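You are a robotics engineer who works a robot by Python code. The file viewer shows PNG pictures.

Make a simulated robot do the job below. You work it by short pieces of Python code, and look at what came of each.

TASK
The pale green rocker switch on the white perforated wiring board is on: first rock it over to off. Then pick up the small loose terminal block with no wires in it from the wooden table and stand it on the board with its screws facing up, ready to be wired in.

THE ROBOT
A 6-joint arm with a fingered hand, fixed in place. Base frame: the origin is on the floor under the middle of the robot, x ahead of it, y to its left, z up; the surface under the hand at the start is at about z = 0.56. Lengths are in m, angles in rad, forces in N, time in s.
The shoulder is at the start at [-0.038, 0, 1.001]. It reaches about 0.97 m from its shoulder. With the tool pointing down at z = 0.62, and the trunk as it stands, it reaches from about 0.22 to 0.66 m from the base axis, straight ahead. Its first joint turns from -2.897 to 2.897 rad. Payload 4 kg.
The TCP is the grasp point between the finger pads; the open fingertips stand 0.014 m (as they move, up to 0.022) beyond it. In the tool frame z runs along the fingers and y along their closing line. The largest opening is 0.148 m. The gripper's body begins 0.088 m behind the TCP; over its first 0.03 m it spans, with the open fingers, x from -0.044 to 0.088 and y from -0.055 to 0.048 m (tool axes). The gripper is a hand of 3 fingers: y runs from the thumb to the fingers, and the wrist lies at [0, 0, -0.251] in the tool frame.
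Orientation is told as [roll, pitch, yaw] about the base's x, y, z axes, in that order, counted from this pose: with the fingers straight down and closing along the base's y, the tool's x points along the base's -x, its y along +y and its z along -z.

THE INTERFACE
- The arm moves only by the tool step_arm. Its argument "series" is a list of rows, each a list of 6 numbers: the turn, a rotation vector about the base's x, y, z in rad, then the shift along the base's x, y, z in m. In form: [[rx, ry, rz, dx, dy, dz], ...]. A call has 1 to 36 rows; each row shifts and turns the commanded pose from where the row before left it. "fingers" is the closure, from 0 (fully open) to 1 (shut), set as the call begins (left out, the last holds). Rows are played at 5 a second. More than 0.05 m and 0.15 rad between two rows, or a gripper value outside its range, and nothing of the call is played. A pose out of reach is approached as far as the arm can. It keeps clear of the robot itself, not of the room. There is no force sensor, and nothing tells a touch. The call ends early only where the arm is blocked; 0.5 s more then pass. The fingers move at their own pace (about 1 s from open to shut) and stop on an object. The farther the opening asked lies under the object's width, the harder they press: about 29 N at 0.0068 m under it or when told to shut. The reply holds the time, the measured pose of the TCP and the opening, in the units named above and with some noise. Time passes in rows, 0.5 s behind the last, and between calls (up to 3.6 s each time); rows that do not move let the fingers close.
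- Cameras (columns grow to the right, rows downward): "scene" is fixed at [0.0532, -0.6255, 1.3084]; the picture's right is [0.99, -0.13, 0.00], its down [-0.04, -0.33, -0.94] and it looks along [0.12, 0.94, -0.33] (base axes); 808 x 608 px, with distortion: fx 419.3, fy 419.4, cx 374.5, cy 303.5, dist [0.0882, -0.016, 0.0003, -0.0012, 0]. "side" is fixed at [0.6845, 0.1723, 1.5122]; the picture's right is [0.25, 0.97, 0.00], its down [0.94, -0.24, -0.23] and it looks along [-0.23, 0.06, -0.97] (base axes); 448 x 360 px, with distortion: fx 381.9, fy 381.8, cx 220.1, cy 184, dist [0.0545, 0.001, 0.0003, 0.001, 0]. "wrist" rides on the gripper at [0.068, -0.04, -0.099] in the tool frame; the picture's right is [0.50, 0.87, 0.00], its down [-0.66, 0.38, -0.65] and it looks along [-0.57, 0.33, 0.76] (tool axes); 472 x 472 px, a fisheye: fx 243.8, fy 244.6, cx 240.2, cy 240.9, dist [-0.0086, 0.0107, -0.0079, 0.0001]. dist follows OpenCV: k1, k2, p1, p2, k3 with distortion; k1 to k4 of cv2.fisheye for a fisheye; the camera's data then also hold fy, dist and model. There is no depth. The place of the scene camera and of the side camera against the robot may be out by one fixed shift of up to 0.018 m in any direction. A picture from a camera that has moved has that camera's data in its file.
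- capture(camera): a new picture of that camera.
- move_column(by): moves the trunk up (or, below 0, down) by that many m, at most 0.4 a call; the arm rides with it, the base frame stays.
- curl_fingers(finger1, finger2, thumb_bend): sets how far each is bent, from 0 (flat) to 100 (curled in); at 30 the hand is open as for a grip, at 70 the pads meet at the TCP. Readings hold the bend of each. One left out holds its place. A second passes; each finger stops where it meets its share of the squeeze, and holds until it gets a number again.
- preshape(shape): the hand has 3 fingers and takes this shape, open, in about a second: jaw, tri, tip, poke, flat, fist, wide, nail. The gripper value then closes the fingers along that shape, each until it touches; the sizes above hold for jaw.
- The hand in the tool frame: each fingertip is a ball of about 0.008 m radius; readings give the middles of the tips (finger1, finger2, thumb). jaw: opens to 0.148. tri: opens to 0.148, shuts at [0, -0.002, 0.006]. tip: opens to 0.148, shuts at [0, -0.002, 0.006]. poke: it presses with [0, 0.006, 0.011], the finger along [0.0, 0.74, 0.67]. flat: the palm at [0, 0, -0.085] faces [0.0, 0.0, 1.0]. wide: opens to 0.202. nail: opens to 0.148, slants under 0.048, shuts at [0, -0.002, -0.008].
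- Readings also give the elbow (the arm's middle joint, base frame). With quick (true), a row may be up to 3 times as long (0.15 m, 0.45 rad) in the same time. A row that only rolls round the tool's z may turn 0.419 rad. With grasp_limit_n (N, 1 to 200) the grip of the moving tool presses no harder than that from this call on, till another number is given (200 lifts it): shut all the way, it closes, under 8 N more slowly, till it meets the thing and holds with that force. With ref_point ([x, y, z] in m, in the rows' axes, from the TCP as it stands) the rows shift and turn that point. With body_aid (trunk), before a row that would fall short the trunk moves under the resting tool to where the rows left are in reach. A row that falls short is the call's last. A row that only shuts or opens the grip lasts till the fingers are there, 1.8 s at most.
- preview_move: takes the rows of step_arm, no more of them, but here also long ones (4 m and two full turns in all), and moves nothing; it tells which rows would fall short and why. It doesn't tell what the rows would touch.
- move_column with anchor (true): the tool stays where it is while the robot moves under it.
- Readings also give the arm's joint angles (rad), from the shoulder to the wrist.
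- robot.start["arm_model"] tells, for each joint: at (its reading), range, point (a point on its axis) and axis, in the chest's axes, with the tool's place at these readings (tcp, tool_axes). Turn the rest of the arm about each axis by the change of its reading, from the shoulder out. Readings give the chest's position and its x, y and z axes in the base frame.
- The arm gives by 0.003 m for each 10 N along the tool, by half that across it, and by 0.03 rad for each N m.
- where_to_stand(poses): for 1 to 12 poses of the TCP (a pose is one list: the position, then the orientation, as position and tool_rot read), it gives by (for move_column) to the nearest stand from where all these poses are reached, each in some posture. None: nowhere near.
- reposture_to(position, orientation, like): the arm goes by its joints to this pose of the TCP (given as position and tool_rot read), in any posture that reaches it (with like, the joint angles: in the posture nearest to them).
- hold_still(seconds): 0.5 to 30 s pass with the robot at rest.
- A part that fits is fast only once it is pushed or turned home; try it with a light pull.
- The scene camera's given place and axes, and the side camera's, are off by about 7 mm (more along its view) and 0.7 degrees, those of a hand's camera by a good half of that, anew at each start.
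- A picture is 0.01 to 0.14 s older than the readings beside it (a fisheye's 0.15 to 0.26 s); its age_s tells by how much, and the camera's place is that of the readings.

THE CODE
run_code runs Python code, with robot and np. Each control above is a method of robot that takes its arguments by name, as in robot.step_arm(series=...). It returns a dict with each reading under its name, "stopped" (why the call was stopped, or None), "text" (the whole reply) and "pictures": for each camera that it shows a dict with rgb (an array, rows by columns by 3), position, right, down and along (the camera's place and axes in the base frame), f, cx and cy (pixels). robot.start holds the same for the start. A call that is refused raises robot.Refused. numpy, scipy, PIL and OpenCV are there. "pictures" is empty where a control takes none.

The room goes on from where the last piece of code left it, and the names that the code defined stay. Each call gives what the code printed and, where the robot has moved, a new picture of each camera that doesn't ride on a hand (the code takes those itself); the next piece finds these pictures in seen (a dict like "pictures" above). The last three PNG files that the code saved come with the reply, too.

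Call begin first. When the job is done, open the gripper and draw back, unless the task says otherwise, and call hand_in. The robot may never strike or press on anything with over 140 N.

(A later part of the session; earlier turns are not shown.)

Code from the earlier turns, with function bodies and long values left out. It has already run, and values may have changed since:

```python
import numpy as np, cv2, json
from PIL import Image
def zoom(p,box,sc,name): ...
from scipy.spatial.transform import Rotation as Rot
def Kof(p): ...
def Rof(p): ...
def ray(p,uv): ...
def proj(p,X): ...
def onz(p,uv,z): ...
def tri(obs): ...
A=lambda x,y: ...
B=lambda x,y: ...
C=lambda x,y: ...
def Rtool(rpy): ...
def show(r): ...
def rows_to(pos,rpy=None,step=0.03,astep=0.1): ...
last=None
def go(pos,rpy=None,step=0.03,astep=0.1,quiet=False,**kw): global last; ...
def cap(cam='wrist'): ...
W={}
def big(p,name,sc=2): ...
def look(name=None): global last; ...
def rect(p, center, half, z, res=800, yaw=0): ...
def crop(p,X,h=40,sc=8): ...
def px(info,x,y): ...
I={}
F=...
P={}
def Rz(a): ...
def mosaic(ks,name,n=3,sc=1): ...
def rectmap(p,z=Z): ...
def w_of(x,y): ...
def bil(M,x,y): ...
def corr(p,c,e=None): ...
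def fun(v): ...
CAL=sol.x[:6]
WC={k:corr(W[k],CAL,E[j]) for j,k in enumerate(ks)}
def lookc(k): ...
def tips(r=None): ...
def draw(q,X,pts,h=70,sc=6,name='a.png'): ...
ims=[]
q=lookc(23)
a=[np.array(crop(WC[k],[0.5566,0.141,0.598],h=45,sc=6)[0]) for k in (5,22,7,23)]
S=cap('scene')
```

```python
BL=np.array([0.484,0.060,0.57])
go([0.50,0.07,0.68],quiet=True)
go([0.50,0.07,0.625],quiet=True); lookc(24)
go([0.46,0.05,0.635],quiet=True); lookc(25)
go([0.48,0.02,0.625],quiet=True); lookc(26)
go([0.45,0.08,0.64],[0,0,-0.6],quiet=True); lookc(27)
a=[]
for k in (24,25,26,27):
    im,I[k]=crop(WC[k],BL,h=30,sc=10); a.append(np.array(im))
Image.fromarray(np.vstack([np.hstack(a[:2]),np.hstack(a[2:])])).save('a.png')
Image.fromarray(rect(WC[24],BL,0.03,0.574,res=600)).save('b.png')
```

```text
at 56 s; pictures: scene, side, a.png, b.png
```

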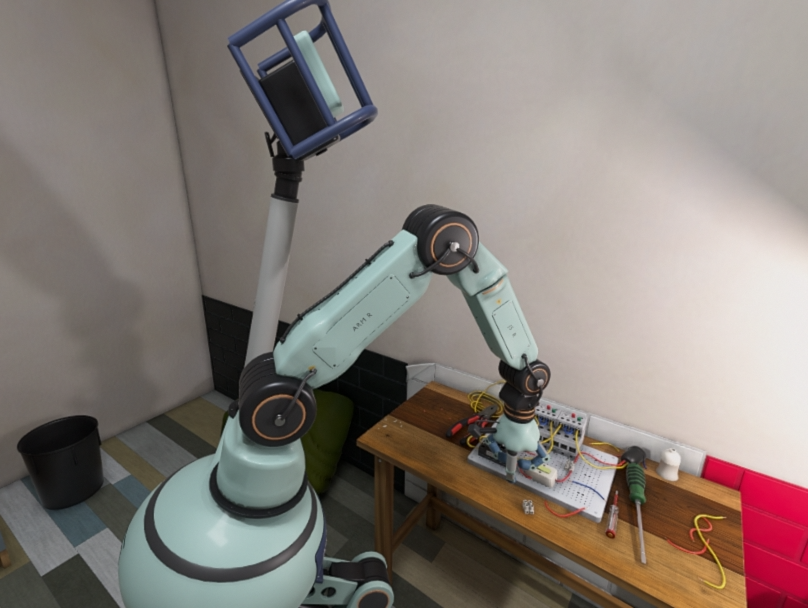

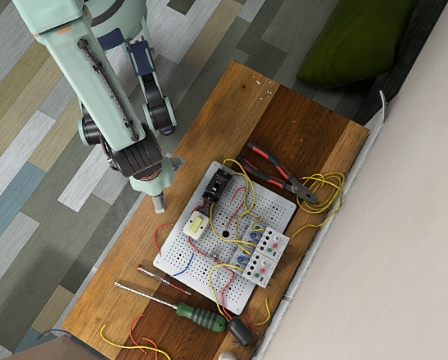

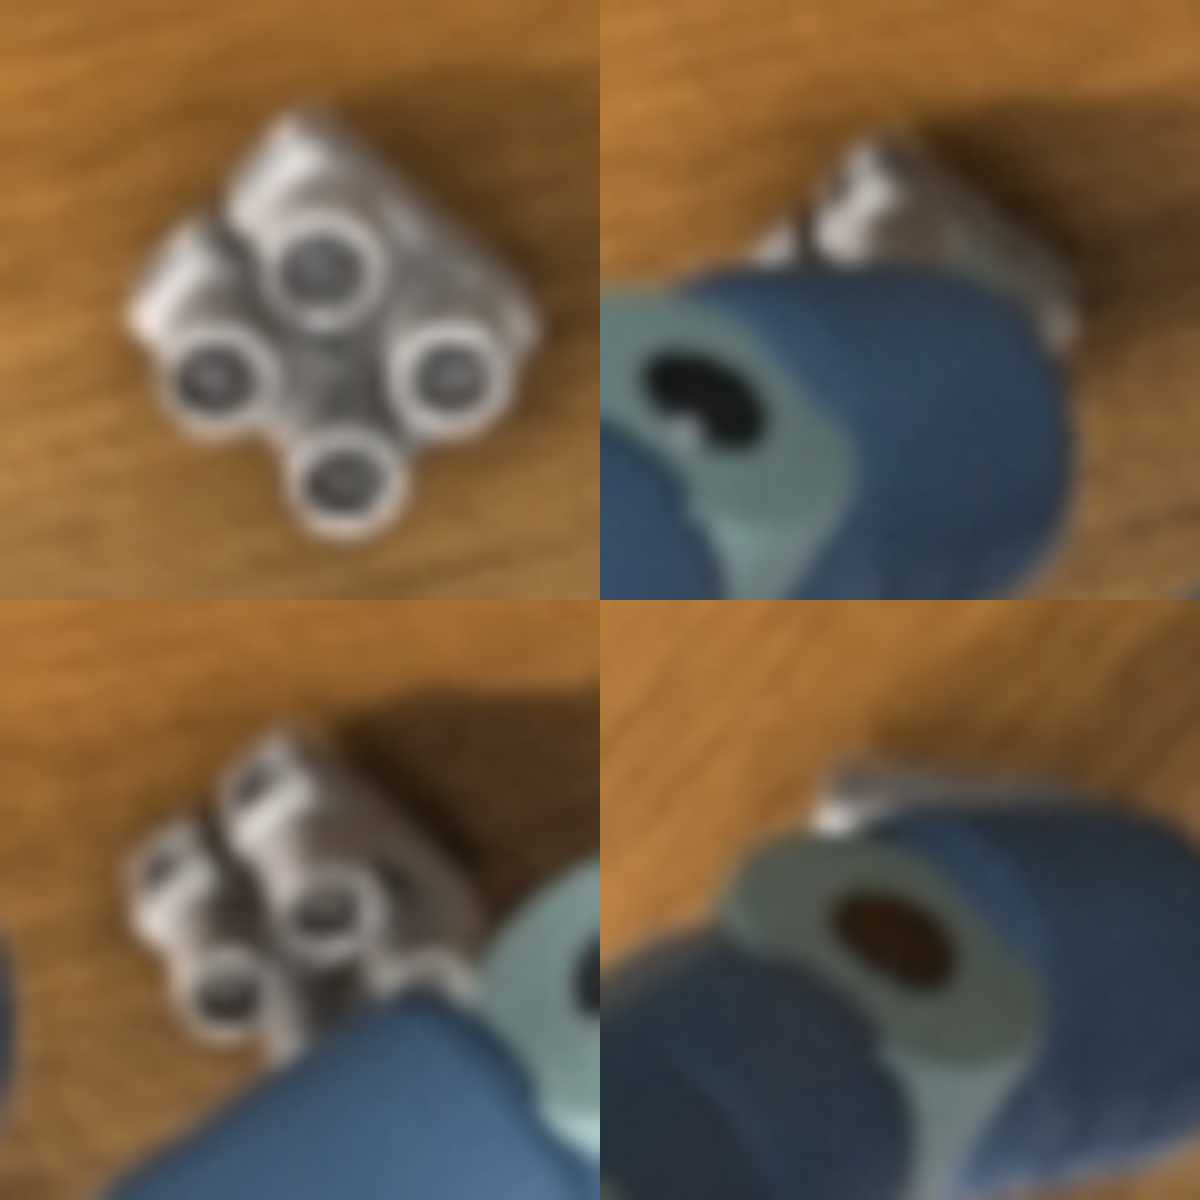

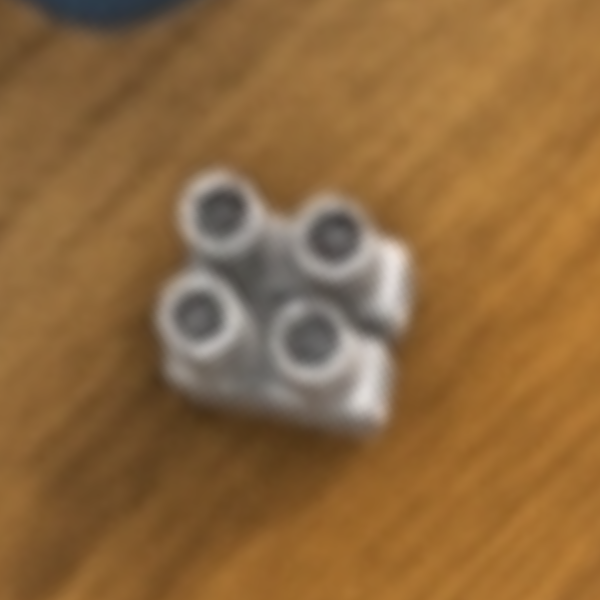

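```python
kk=[5,6,7,8,9,10,11,12,24]
a=[]
for k in kk:
    a.append(rect(WC[k],BL,0.025,0.577,res=400))
Image.fromarray(np.vstack([np.hstack(a[i:i+3]) for i in (0,3,6)])).save('a.png')
print(tri([(WC[24],px(I[24],322,270)),(WC[26],px(I[26],328,313))]))
print(tri([(WC[24],px(I[24],214,380)),(WC[26],px(I[26],227,394))]))
```

```text
(array([0.4792, 0.0579, 0.5781]), [0.0006, 0.0006])
(array([0.4894, 0.0557, 0.5776]), [0.0005, 0.0005])
at 56 s; pictures: a.png
```

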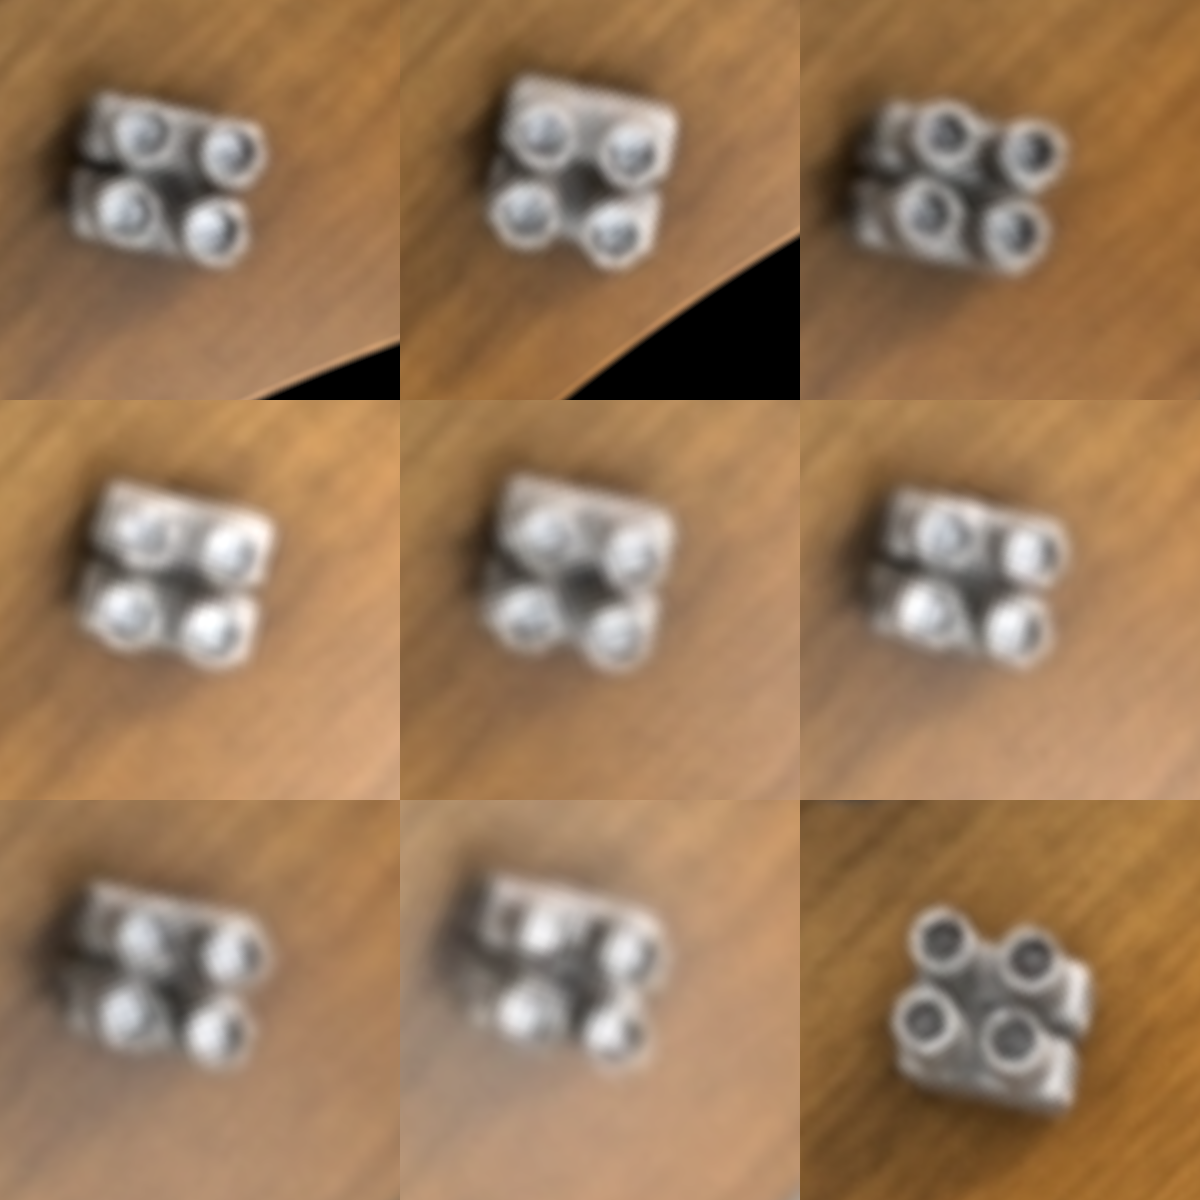

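```python
go([0.47,0.06,0.70],[0,0,-0.213],quiet=True)
Z6=[[0]*6]
ims=[]
for shp in ('tip','nail','jaw'):
    r=robot.preshape(shape=shp); print(shp,r['opening'],r['fingertips'])
    for f in (0.6,0.75,0.85,0.92):
        r=robot.step_arm(series=Z6*3,fingers=f); print('  ',f,r['opening'],r['bend'],r['fingertips'])
        if f==0.85:
            ims.append(look()['rgb'])
            S=cap('scene'); ims.append(np.array(Image.fromarray(S['rgb']).crop((470,380,588,498)).resize((472,472),Image.BICUBIC)))
Image.fromarray(np.vstack([np.hstack(ims[0::2]),np.hstack(ims[1::2])])).save('a.png')
```

```text
tip 0.1453 [[0.0685, 0.0397, 0.0063], [-0.0694, 0.0401, 0.0067], [0.0006, -0.0802, 0.0071]]
   0.6 0.0592 [54.0, 55.0, 54.0] [[0.0324, 0.0194, 0.0056], [-0.0323, 0.0191, 0.0067], [-0.0002, -0.0363, 0.0066]]
   0.75 0.0364 [61.0, 60.0, 60.0] [[0.0222, 0.014, 0.0058], [-0.0223, 0.0131, 0.0064], [0.0006, -0.0263, 0.0064]]
   0.85 0.0212 [71.0, 71.0, 65.0] [[0.0094, 0.0053, 0.0017], [-0.0079, 0.0038, 0.001], [0.0003, -0.0129, 0.0034]]
   0.92 0.0112 [68.0, 68.0, 67.0] [[0.0108, 0.0061, 0.0049], [-0.0115, 0.0063, 0.0061], [0.0001, -0.0138, 0.0054]]
nail 0.1388 [[0.0701, 0.0398, 0.0071], [-0.0701, 0.039, 0.0073], [0.0005, -0.0813, 0.0057]]
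   0.6 0.0592 [56.0, 56.0, 45.0] [[0.0322, 0.0185, -0.001], [-0.0327, 0.018, -0.0028], [-0.0004, -0.0384, -0.0022]]
   0.75 0.0362 [65.0, 65.0, 53.0] [[0.0232, 0.0134, -0.0085], [-0.024, 0.0127, -0.0088], [-0.0005, -0.0259, -0.0077]]
   0.85 0.021 [70.0, 70.0, 57.0] [[0.016, 0.0089, -0.007], [-0.0169, 0.0085, -0.0083], [-0.0001, -0.0192, -0.0074]]
   0.92 0.0116 [72.0, 72.0, 60.0] [[0.0115, 0.0074, -0.0082], [-0.0117, 0.0073, -0.0081], [0.0002, -0.0144, -0.0078]]
jaw 0.1431 [[0.0685, 0.04, 0.0076], [-0.069, 0.0401, 0.0071], [0.0001, -0.0808, 0.0057]]
   0.6 0.0577 [54.0, 54.0, 55.0] [[0.0326, 0.0193, 0.0064], [-0.0326, 0.0183, 0.0062], [0.0004, -0.0366, 0.0062]]
   0.75 0.0379 [60.0, 60.0, 60.0] [[0.0231, 0.013, 0.0058], [-0.0226, 0.0132, 0.0067], [0.0002, -0.025, 0.006]]
   0.85 0.0227 [64.0, 64.0, 64.0] [[0.0171, 0.0096, 0.0063], [-0.0165, 0.0094, 0.0056], [0.0002, -0.0191, 0.0058]]
   0.92 0.0115 [68.0, 68.0, 66.0] [[0.0103, 0.0056, 0.0054], [-0.01, 0.0066, 0.0047], [0.0, -0.0129, 0.0056]]
at 82 s; pictures: scene, side, a.png
```

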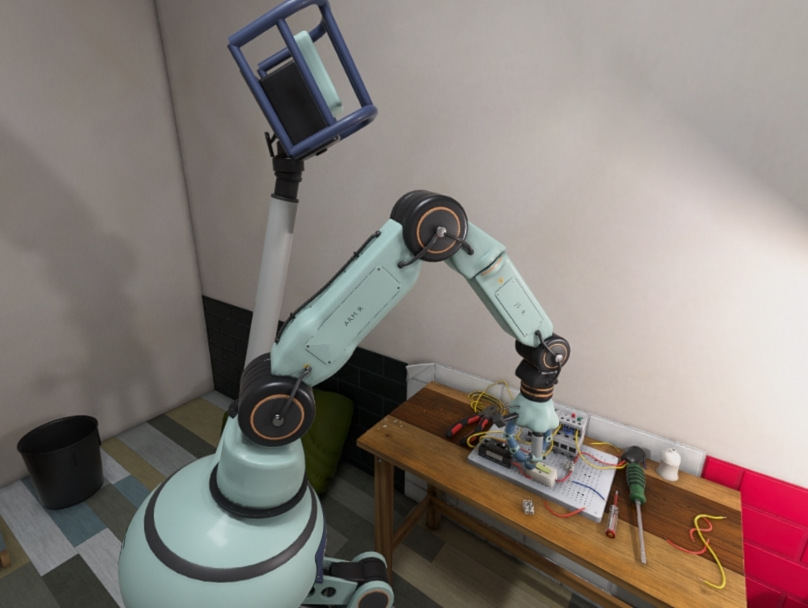

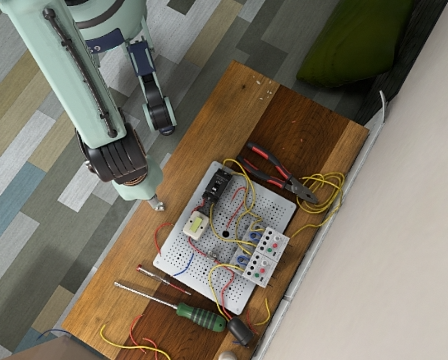

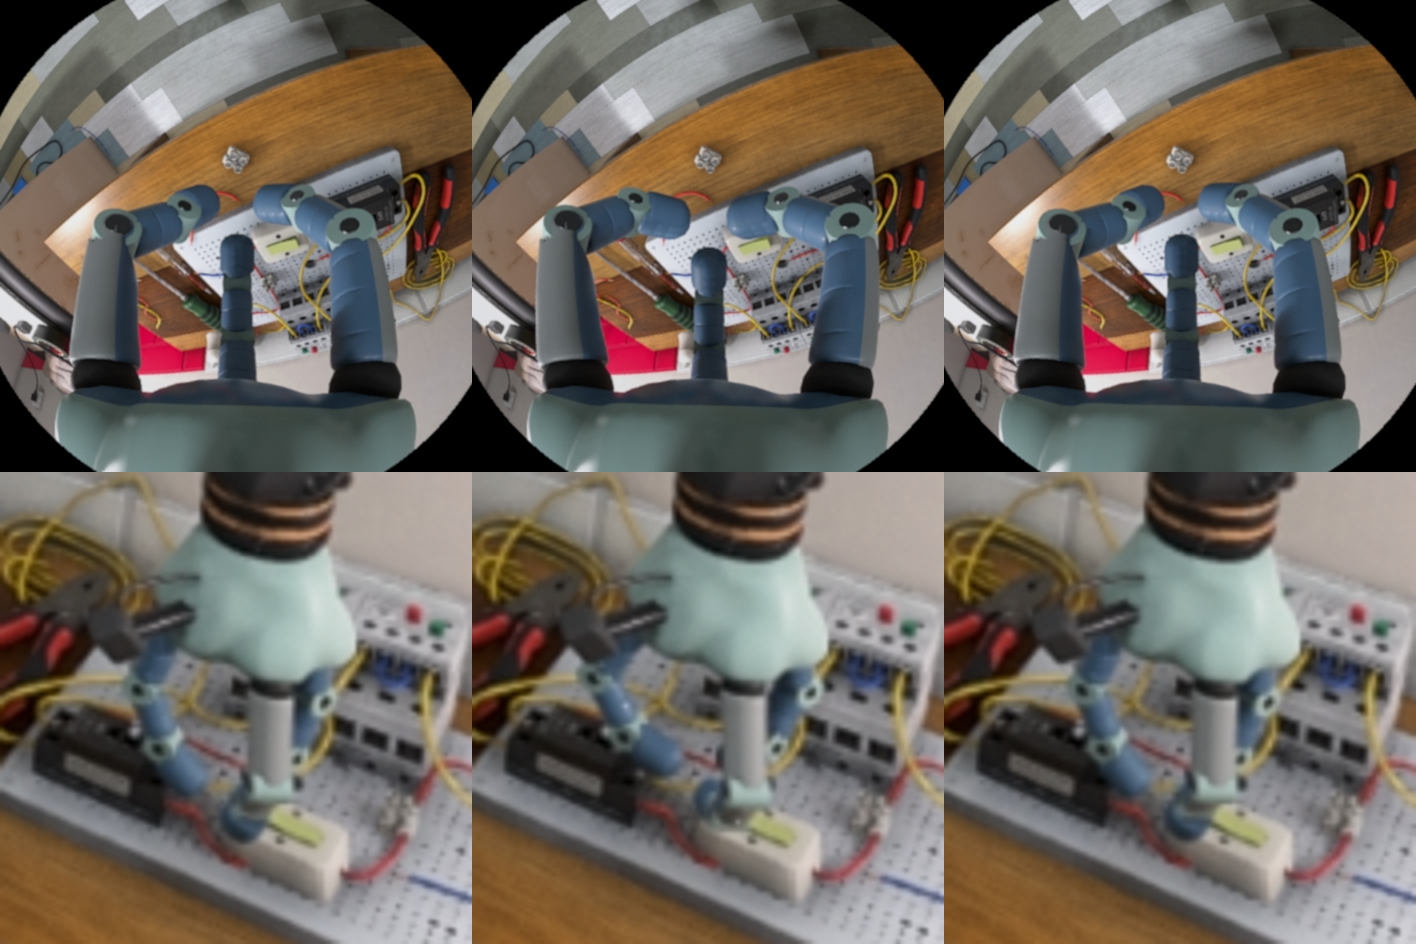

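```python
def hp(a):
    a=cv2.cvtColor(a,cv2.COLOR_RGB2GRAY).astype(np.float32); return cv2.GaussianBlur(a,(0,0),1.5)-cv2.GaussianBlur(a,(0,0),8)
for c in [(0.46,0.10),(0.52,0.01),(0.44,0.13),(0.60,0.08)]:
    out=[]
    zs=np.arange(0.55,0.582,0.001)
    for z in zs:
        A_=[hp(rect(WC[k],c,0.02,z,res=100)) for k in (5,6,7,10,11,17,15,8)]
        A_=[a/np.linalg.norm(a) for a in A_]
        out.append(np.linalg.norm(np.mean(A_,0))**2)
    print(c,zs[np.argmax(out)].round(4),np.round(max(out),2))
def grid(a,center,half,step=0.02):
    a=a.copy();res=a.shape[0]
    f=lambda d:int(round((half-d)/(2*half)*(res-1)))
    for x in np.arange(np.ceil((center[0]-half)/step)*step,center[0]+half,step):
        i=f(x-center[0]);cv2.line(a,(0,i),(res,i),(0,255,255),1);cv2.putText(a,'%.2f'%x,(2,i-2),0,.45,(255,255,255),1)
    for y in np.arange(np.ceil((center[1]-half)/step)*step,center[1]+half,step):
        i=f(y-center[1]);cv2.line(a,(i,0),(i,res),(0,255,255),1);cv2.putText(a,'%.2f'%y,(i+2,12),0,.45,(255,255,255),1)
    return a
Image.fromarray(grid(rect(WC[11],(0.57,0.08),0.11,0.5745,res=990),(0.57,0.08),0.11)).save('a.png')
```

```text
(0.46, 0.1) 0.561 0.86
(0.52, 0.01) 0.561 0.8
(0.44, 0.13) 0.561 0.65
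(0.6, 0.08) 0.574 0.99
at 82 s; pictures: a.png
```

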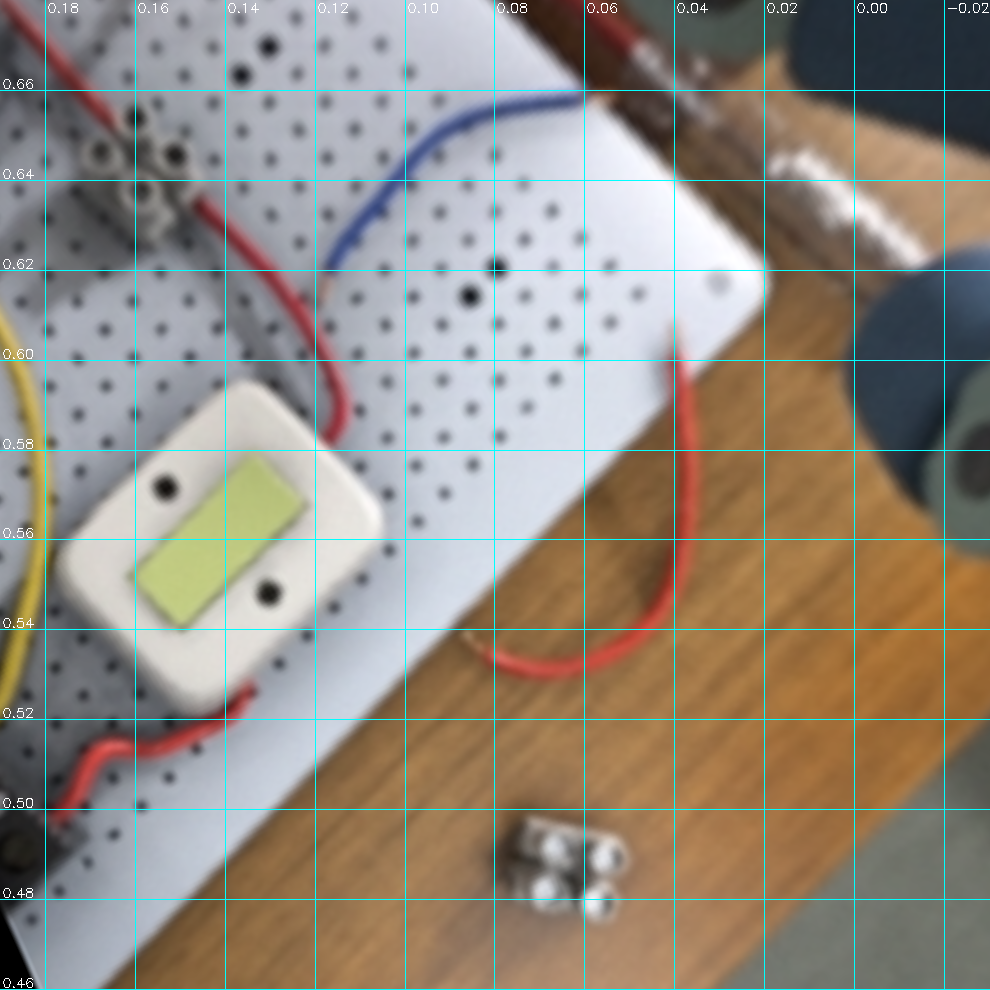

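```python
BL=np.array([0.4857,0.0626,0.569]); YAW=-0.213-np.pi/2
ty=Rz(YAW)@np.array([0,1,0.])
T=BL+0.003*ty
rows,_,_=rows_to([T[0],T[1],0.66],[0,0,YAW]); rows.append([0,0,0,0,0,-0.085])
print(robot.preview_move(series=rows)['text'])
go([T[0],T[1],0.66],[0,0,YAW],fingers=0.69,astep=0.12)
go([T[0],T[1],0.615],step=0.015)
q=lookc(28); print(tips().round(4))
def blockpts(c,yaw,z0,L=0.022,Wd=0.0195):
    R=Rz(yaw); pts=[]
    for sx in(-1,1):
        for sy in(-1,1):
            pts.append(np.array([c[0],c[1],z0+0.016])+R@np.array([sx*0.005,sy*0.0056,0]))
            pts.append(np.array([c[0],c[1],z0])+R@np.array([sx*Wd/2,sy*L/2,0]))
    return pts
draw(q,[T[0],T[1],0.595],blockpts(BL,-0.213,0.561)+list(tips()),h=75,sc=6)
```

```text
every row is in reach
fingertips at the last pose, as now bent (base frame): [[0.498, 0.07, 0.57], [0.494, 0.051, 0.57], [0.477, 0.064, 0.57]]
{'stopped': None, 'time_s': 84.8, 'position': [0.4891, 0.062, 0.6584], 'tool_rot': [0.005, 0.003, -1.783], 'opening': 0.0462, 'shape': 'jaw', 'bend': [58.0, 58.0, 57.0], 'fingertips': [[0.0271, 0.0155, 0.0063], [-0.0263, 0.0151, 0.0059], [0.0, -0.0312, 0.0059]], 'joint angles': [-0.122, 0.518, 0.0, 1.763, -0.045, 0.627, 0.368], 'elbow': [0.257, 0.0249, 1.1646]}
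{'stopped': None, 'time_s': 85.9, 'position': [0.4876, 0.0609, 0.6147], 'tool_rot': [0.002, 0.003, -1.782], 'opening': 0.0462, 'shape': 'jaw', 'bend': [58.0, 58.0, 57.0], 'fingertips': [[0.0271, 0.0155, 0.0063], [-0.0263, 0.0151, 0.0059], [0.0, -0.0312, 0.0059]], 'joint angles': [-0.117, 0.607, 0.0, 1.754, -0.047, 0.55, 0.367], 'elbow': [0.2762, 0.0266, 1.1395]}
[[0.5086 0.0842 0.6086]
 [0.497  0.032  0.6089]
 [0.4572 0.0675 0.6088]]
at 86 s; pictures: scene, side, a.png
```

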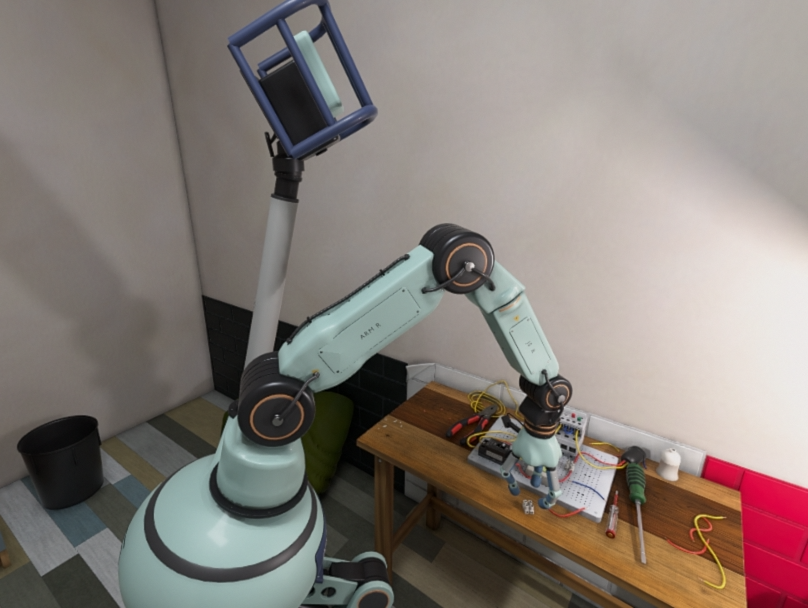

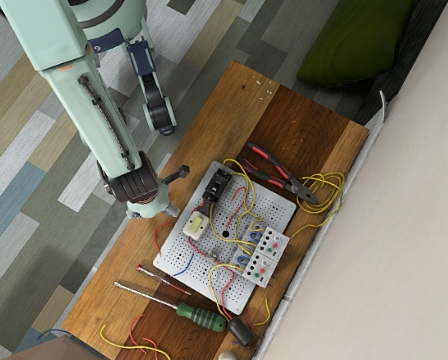

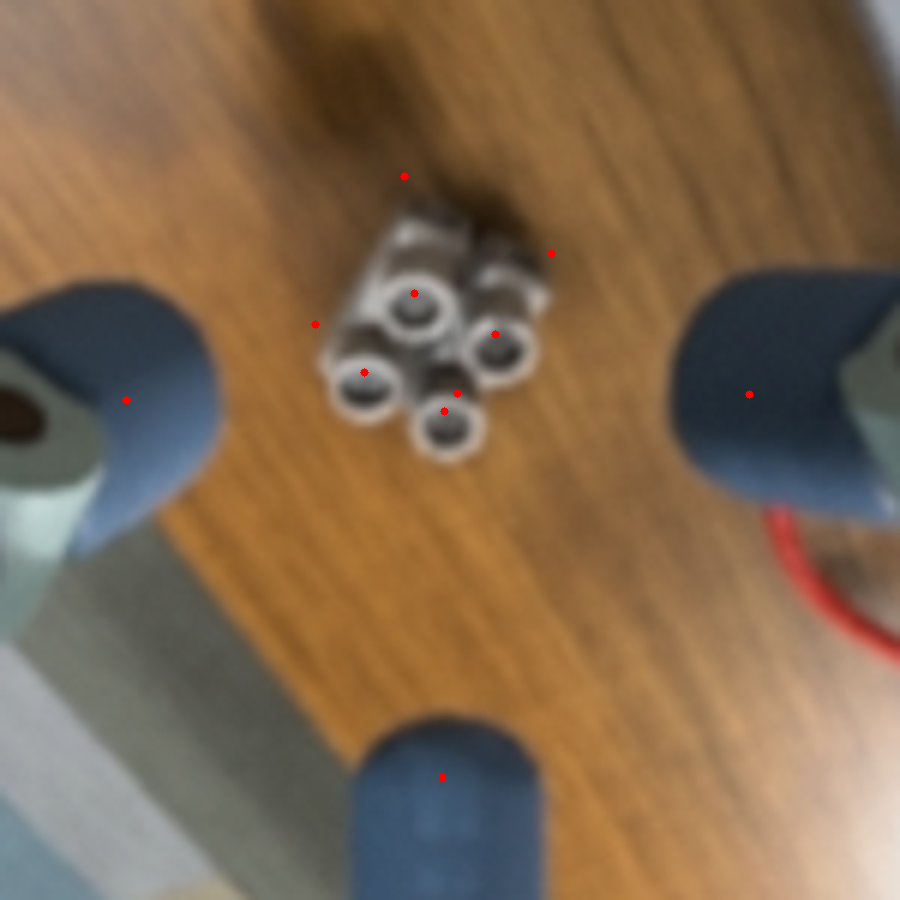

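```python
def lookavg(k,n=4):
    global last
    ps=[];tc=[]
    for i in range(n):
        last=robot.hold_still(seconds=0.5); tc.append(last['position']); ps.append(cap())
    p=dict(ps[-1]); p['rgb']=np.mean([x['rgb'] for x in ps[1:]],0).astype(np.uint8)
    p['position']=np.mean([x['position'] for x in ps],0)
    Rm=Rot.from_matrix([Rof(x) for x in ps]).mean().as_matrix(); p['right'],p['down'],p['along']=Rm
    p['tcp']=np.mean(tc,0); p['rpy']=np.array(last['tool_rot'])
    W[k]=p; WC[k]=corr(p,CAL); return WC[k]
go([T[0],T[1],0.595],step=0.008,quiet=True)
q=lookavg(29); print(q['tcp'],q['rpy'],tips().round(4))
I[29]=draw(q,[T[0],T[1],0.58],blockpts(BL,-0.213,0.561)+list(tips()),h=75,sc=6)
Image.fromarray(rect(q,(0.484,0.06),0.025,0.577,res=400)).save('b.png')
```

```text
[0.4892 0.062  0.5943] [ 0.002  0.003 -1.782] [[0.5101 0.0853 0.5881]
 [0.4985 0.0331 0.5884]
 [0.4587 0.0686 0.5883]]
at 89 s; pictures: scene, side, a.png, b.png
```

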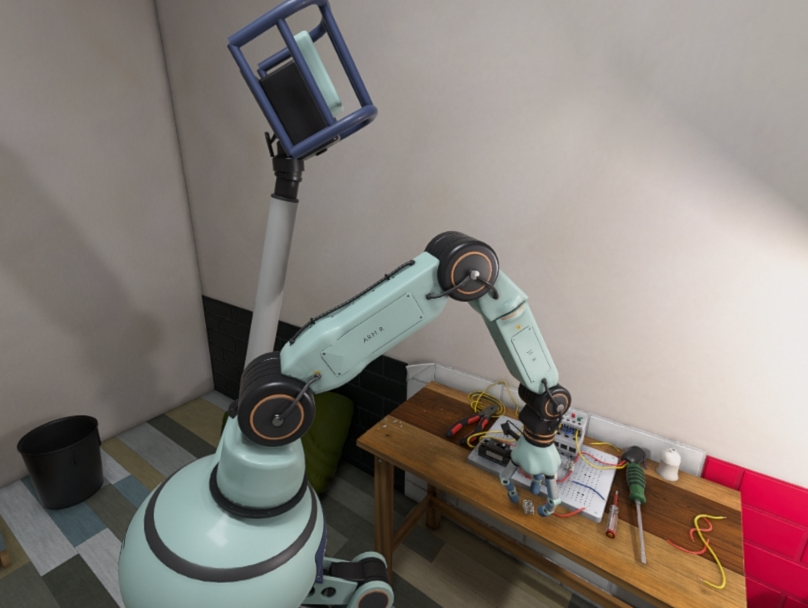

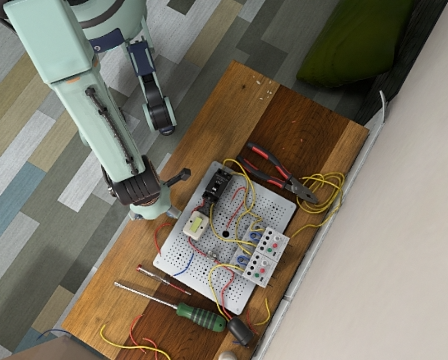

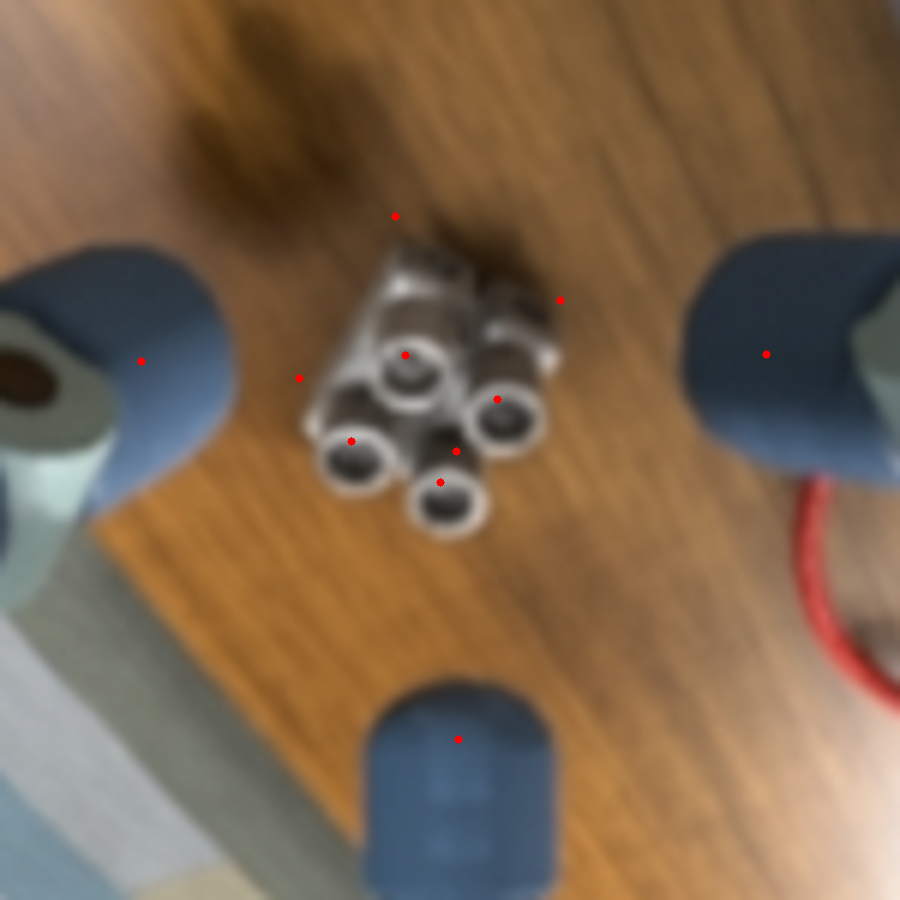

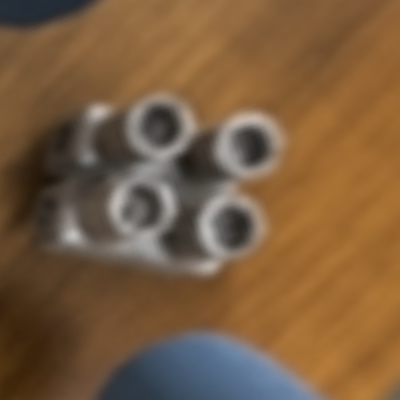

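```python
T=np.array([0.4884,0.0612,0])
for k,z in ((30,0.584),(31,0.581),(32,0.579)):
    go([T[0],T[1],z],step=0.004,quiet=True)
    q=lookavg(k); print(z,q['tcp'].round(4),q['rpy'],last['fingertips'],last['joint angles'])
draw(q,[T[0],T[1],0.572],blockpts(BL,-0.213,0.562)+list(tips()),h=75,sc=6)
S=cap('scene'); zoom(S,(490,465,570,535),10,'b.png')
```

```text
0.584 [0.4881 0.0594 0.5831] [ 0.002  0.005 -1.782] [[0.0271, 0.0155, 0.0063], [-0.0263, 0.0151, 0.0059], [0.0, -0.0312, 0.0059]] [-0.115, 0.675, 0.0, 1.735, -0.051, 0.501, 0.368]
0.581 [0.4892 0.0612 0.5816] [ 0.002  0.005 -1.782] [[0.0271, 0.0155, 0.0063], [-0.0263, 0.0151, 0.0059], [0.0, -0.0312, 0.0059]] [-0.115, 0.682, 0.0, 1.733, -0.051, 0.496, 0.368]
0.579 [0.4886 0.0602 0.5776] [ 0.002  0.003 -1.782] [[0.0271, 0.0155, 0.0063], [-0.0263, 0.0151, 0.0059], [0.0, -0.0312, 0.0059]] [-0.113, 0.688, 0.0, 1.733, -0.051, 0.49, 0.367]
at 98 s; pictures: scene, side, a.png, b.png
```

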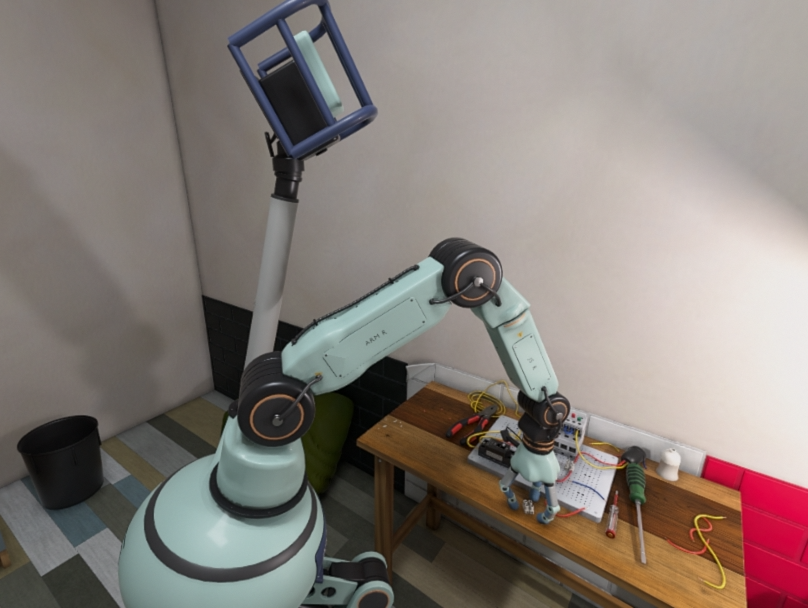

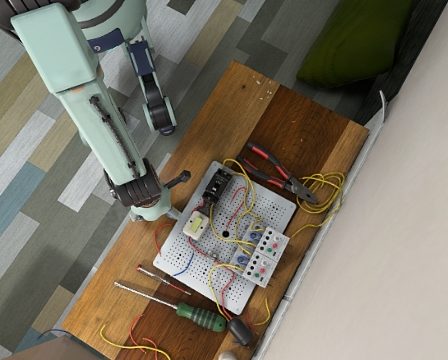

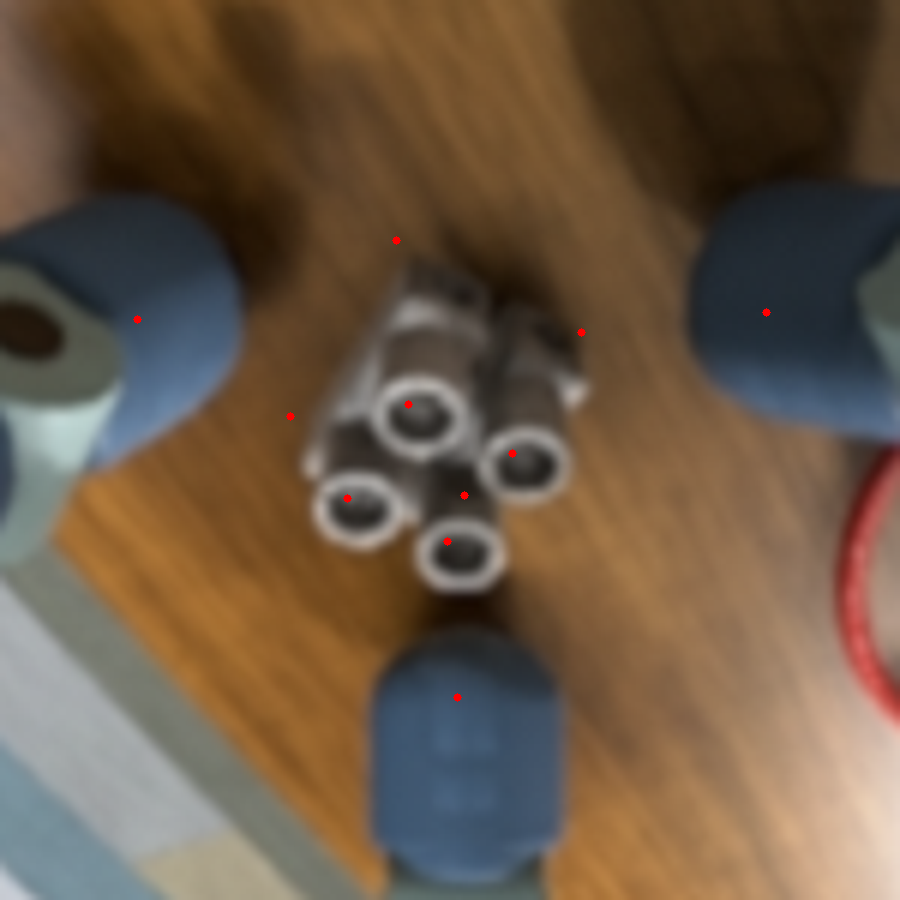

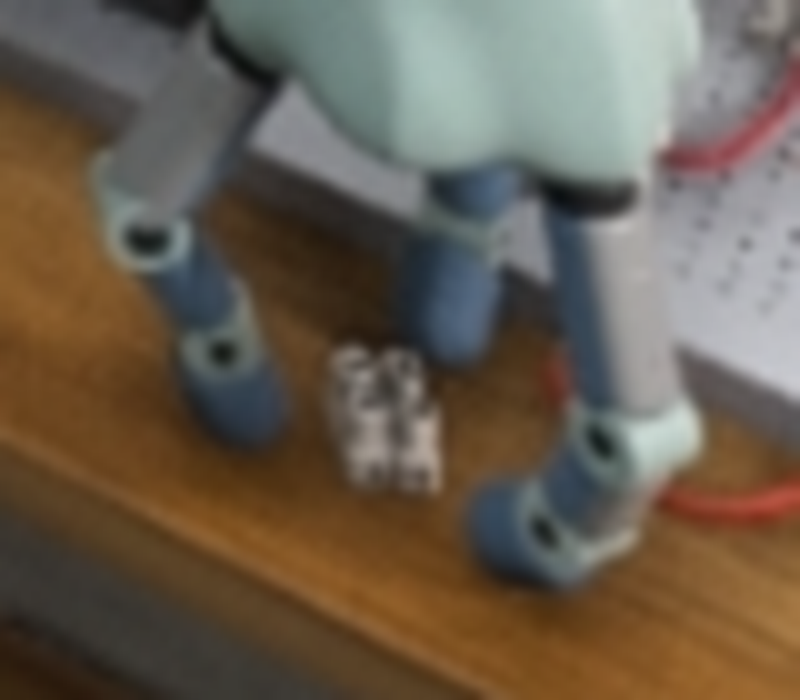

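```python
T=np.array([0.4888,0.0614,0])
for k,z in ((33,0.577),(34,0.575)):
    go([T[0],T[1],z],step=0.004,quiet=True)
    q=lookavg(k,2); print(z,q['tcp'].round(4),q['rpy'],last['fingertips'],last['joint angles'])
def towers(q,guess=None):
    pass
a=[np.array(Image.fromarray(W[k]['rgb']).crop((180,170,300,290)).resize((600,600),Image.BICUBIC)) for k in (31,32,33,34)]
Image.fromarray(np.vstack([np.hstack(a[:2]),np.hstack(a[2:])])).save('a.png')
def shift(k1,k2,box=(205,185,270,265)):
    g1=cv2.resize(cv2.cvtColor(W[k1]['rgb'],cv2.COLOR_RGB2GRAY),None,fx=8,fy=8,interpolation=cv2.INTER_CUBIC)
    g2=cv2.resize(cv2.cvtColor(W[k2]['rgb'],cv2.COLOR_RGB2GRAY),None,fx=8,fy=8,interpolation=cv2.INTER_CUBIC)
    x0,y0,x1,y1=[8*b for b in box]; m=80
    c=cv2.matchTemplate(g2[y0-m:y1+m,x0-m:x1+m],g1[y0:y1,x0:x1],cv2.TM_CCOEFF_NORMED); j=np.unravel_index(c.argmax(),c.shape)
    return (j[1]-m)/8,(j[0]-m)/8,round(float(c.max()),2)
for a_,b_ in ((30,31),(31,32),(32,33),(33,34)): print(a_,b_,shift(a_,b_,(215,195,262,255)))
```

```text
0.577 [0.4895 0.0608 0.5757] [ 0.002  0.003 -1.782] [[0.0271, 0.0155, 0.0063], [-0.0263, 0.0151, 0.0059], [0.0, -0.0312, 0.0059]] [-0.113, 0.691, 0.0, 1.731, -0.051, 0.489, 0.368]
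0.575 [0.4897 0.0613 0.5751] [ 0.004  0.003 -1.782] [[0.0271, 0.0155, 0.0063], [-0.0268, 0.0151, 0.0066], [0.0, -0.0312, 0.0059]] [-0.115, 0.693, 0.0, 1.73, -0.054, 0.487, 0.372]
30 31 (np.float64(0.0), np.float64(3.5), 0.91)
31 32 (np.float64(0.5), np.float64(2.375), 0.95)
32 33 (np.float64(-0.125), np.float64(2.375), 0.97)
33 34 (np.float64(-0.75), np.float64(1.25), 0.98)
at 101 s; pictures: scene, side, a.png
```

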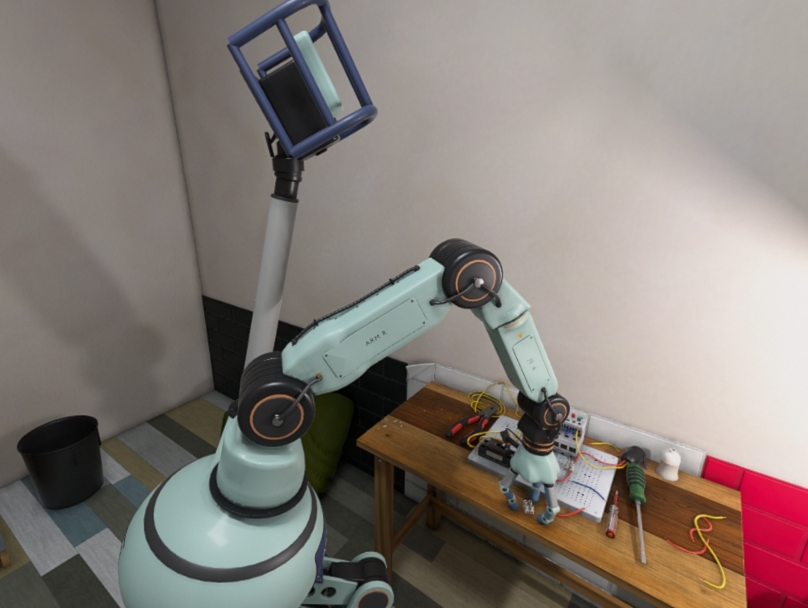

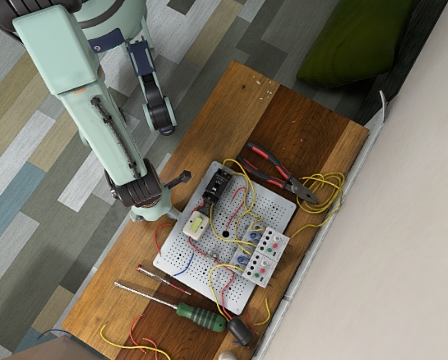

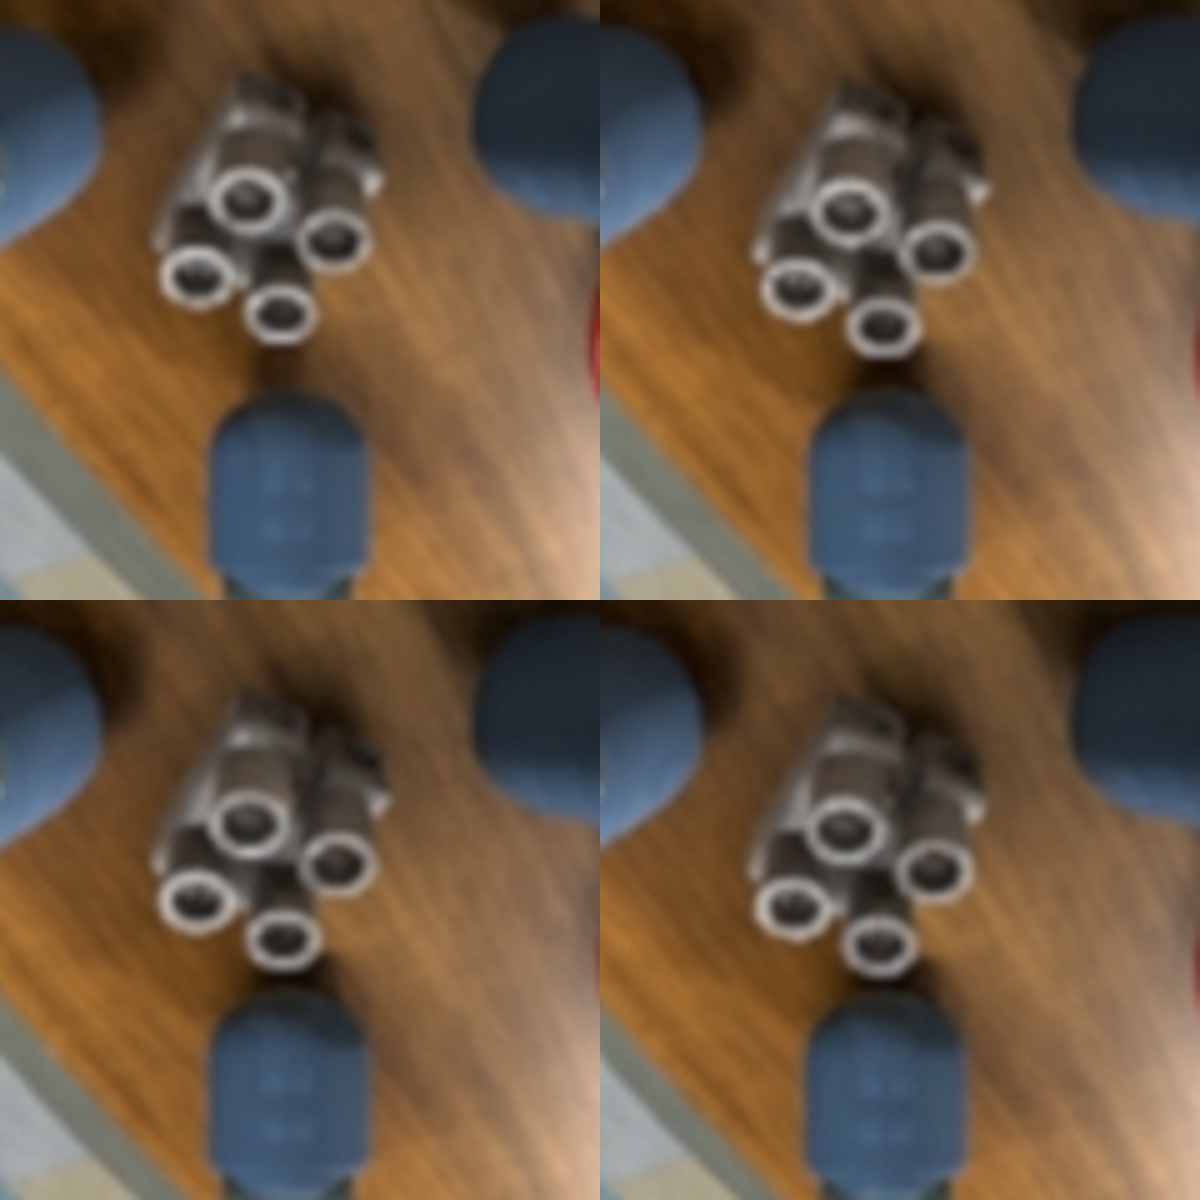

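```python
go([T[0],T[1],0.577],step=0.004,quiet=True)
r=robot.step_arm(series=Z6*10,fingers=1.0,grasp_limit_n=6); show(r)
q=lookavg(35,2); show(last)
a=[np.array(Image.fromarray(W[k]['rgb']).crop((170,160,310,300)).resize((700,700),Image.BICUBIC)) for k in (33,35)]
Image.fromarray(np.hstack(a)).save('a.png')
S=cap('scene'); zoom(S,(490,465,570,535),10,'b.png')
```

```text
{'stopped': None, 'time_s': 104.4, 'position': [0.4897, 0.0602, 0.5756], 'tool_rot': [0.002, 0.003, -1.782], 'opening': 0.0233, 'shape': 'jaw', 'bend': [64.0, 65.0, 63.0], 'fingertips': [[0.0169, 0.0095, 0.006], [-0.0159, 0.0086, 0.0061], [0.0001, -0.019, 0.0051]], 'joint angles': [-0.115, 0.693, 0.0, 1.73, -0.051, 0.489, 0.368], 'elbow': [0.296, 0.0309, 1.1147]}
{'stopped': None, 'time_s': 105.5, 'position': [0.4897, 0.0602, 0.5756], 'tool_rot': [0.002, 0.005, -1.782], 'opening': 0.0233, 'shape': 'jaw', 'bend': [64.0, 65.0, 63.0], 'fingertips': [[0.0169, 0.0095, 0.006], [-0.0159, 0.0086, 0.0061], [0.0001, -0.019, 0.0051]], 'joint angles': [-0.115, 0.693, 0.0, 1.73, -0.051, 0.489, 0.368], 'elbow': [0.296, 0.0309, 1.1147]}
at 105 s; pictures: scene, side, a.png, b.png
```

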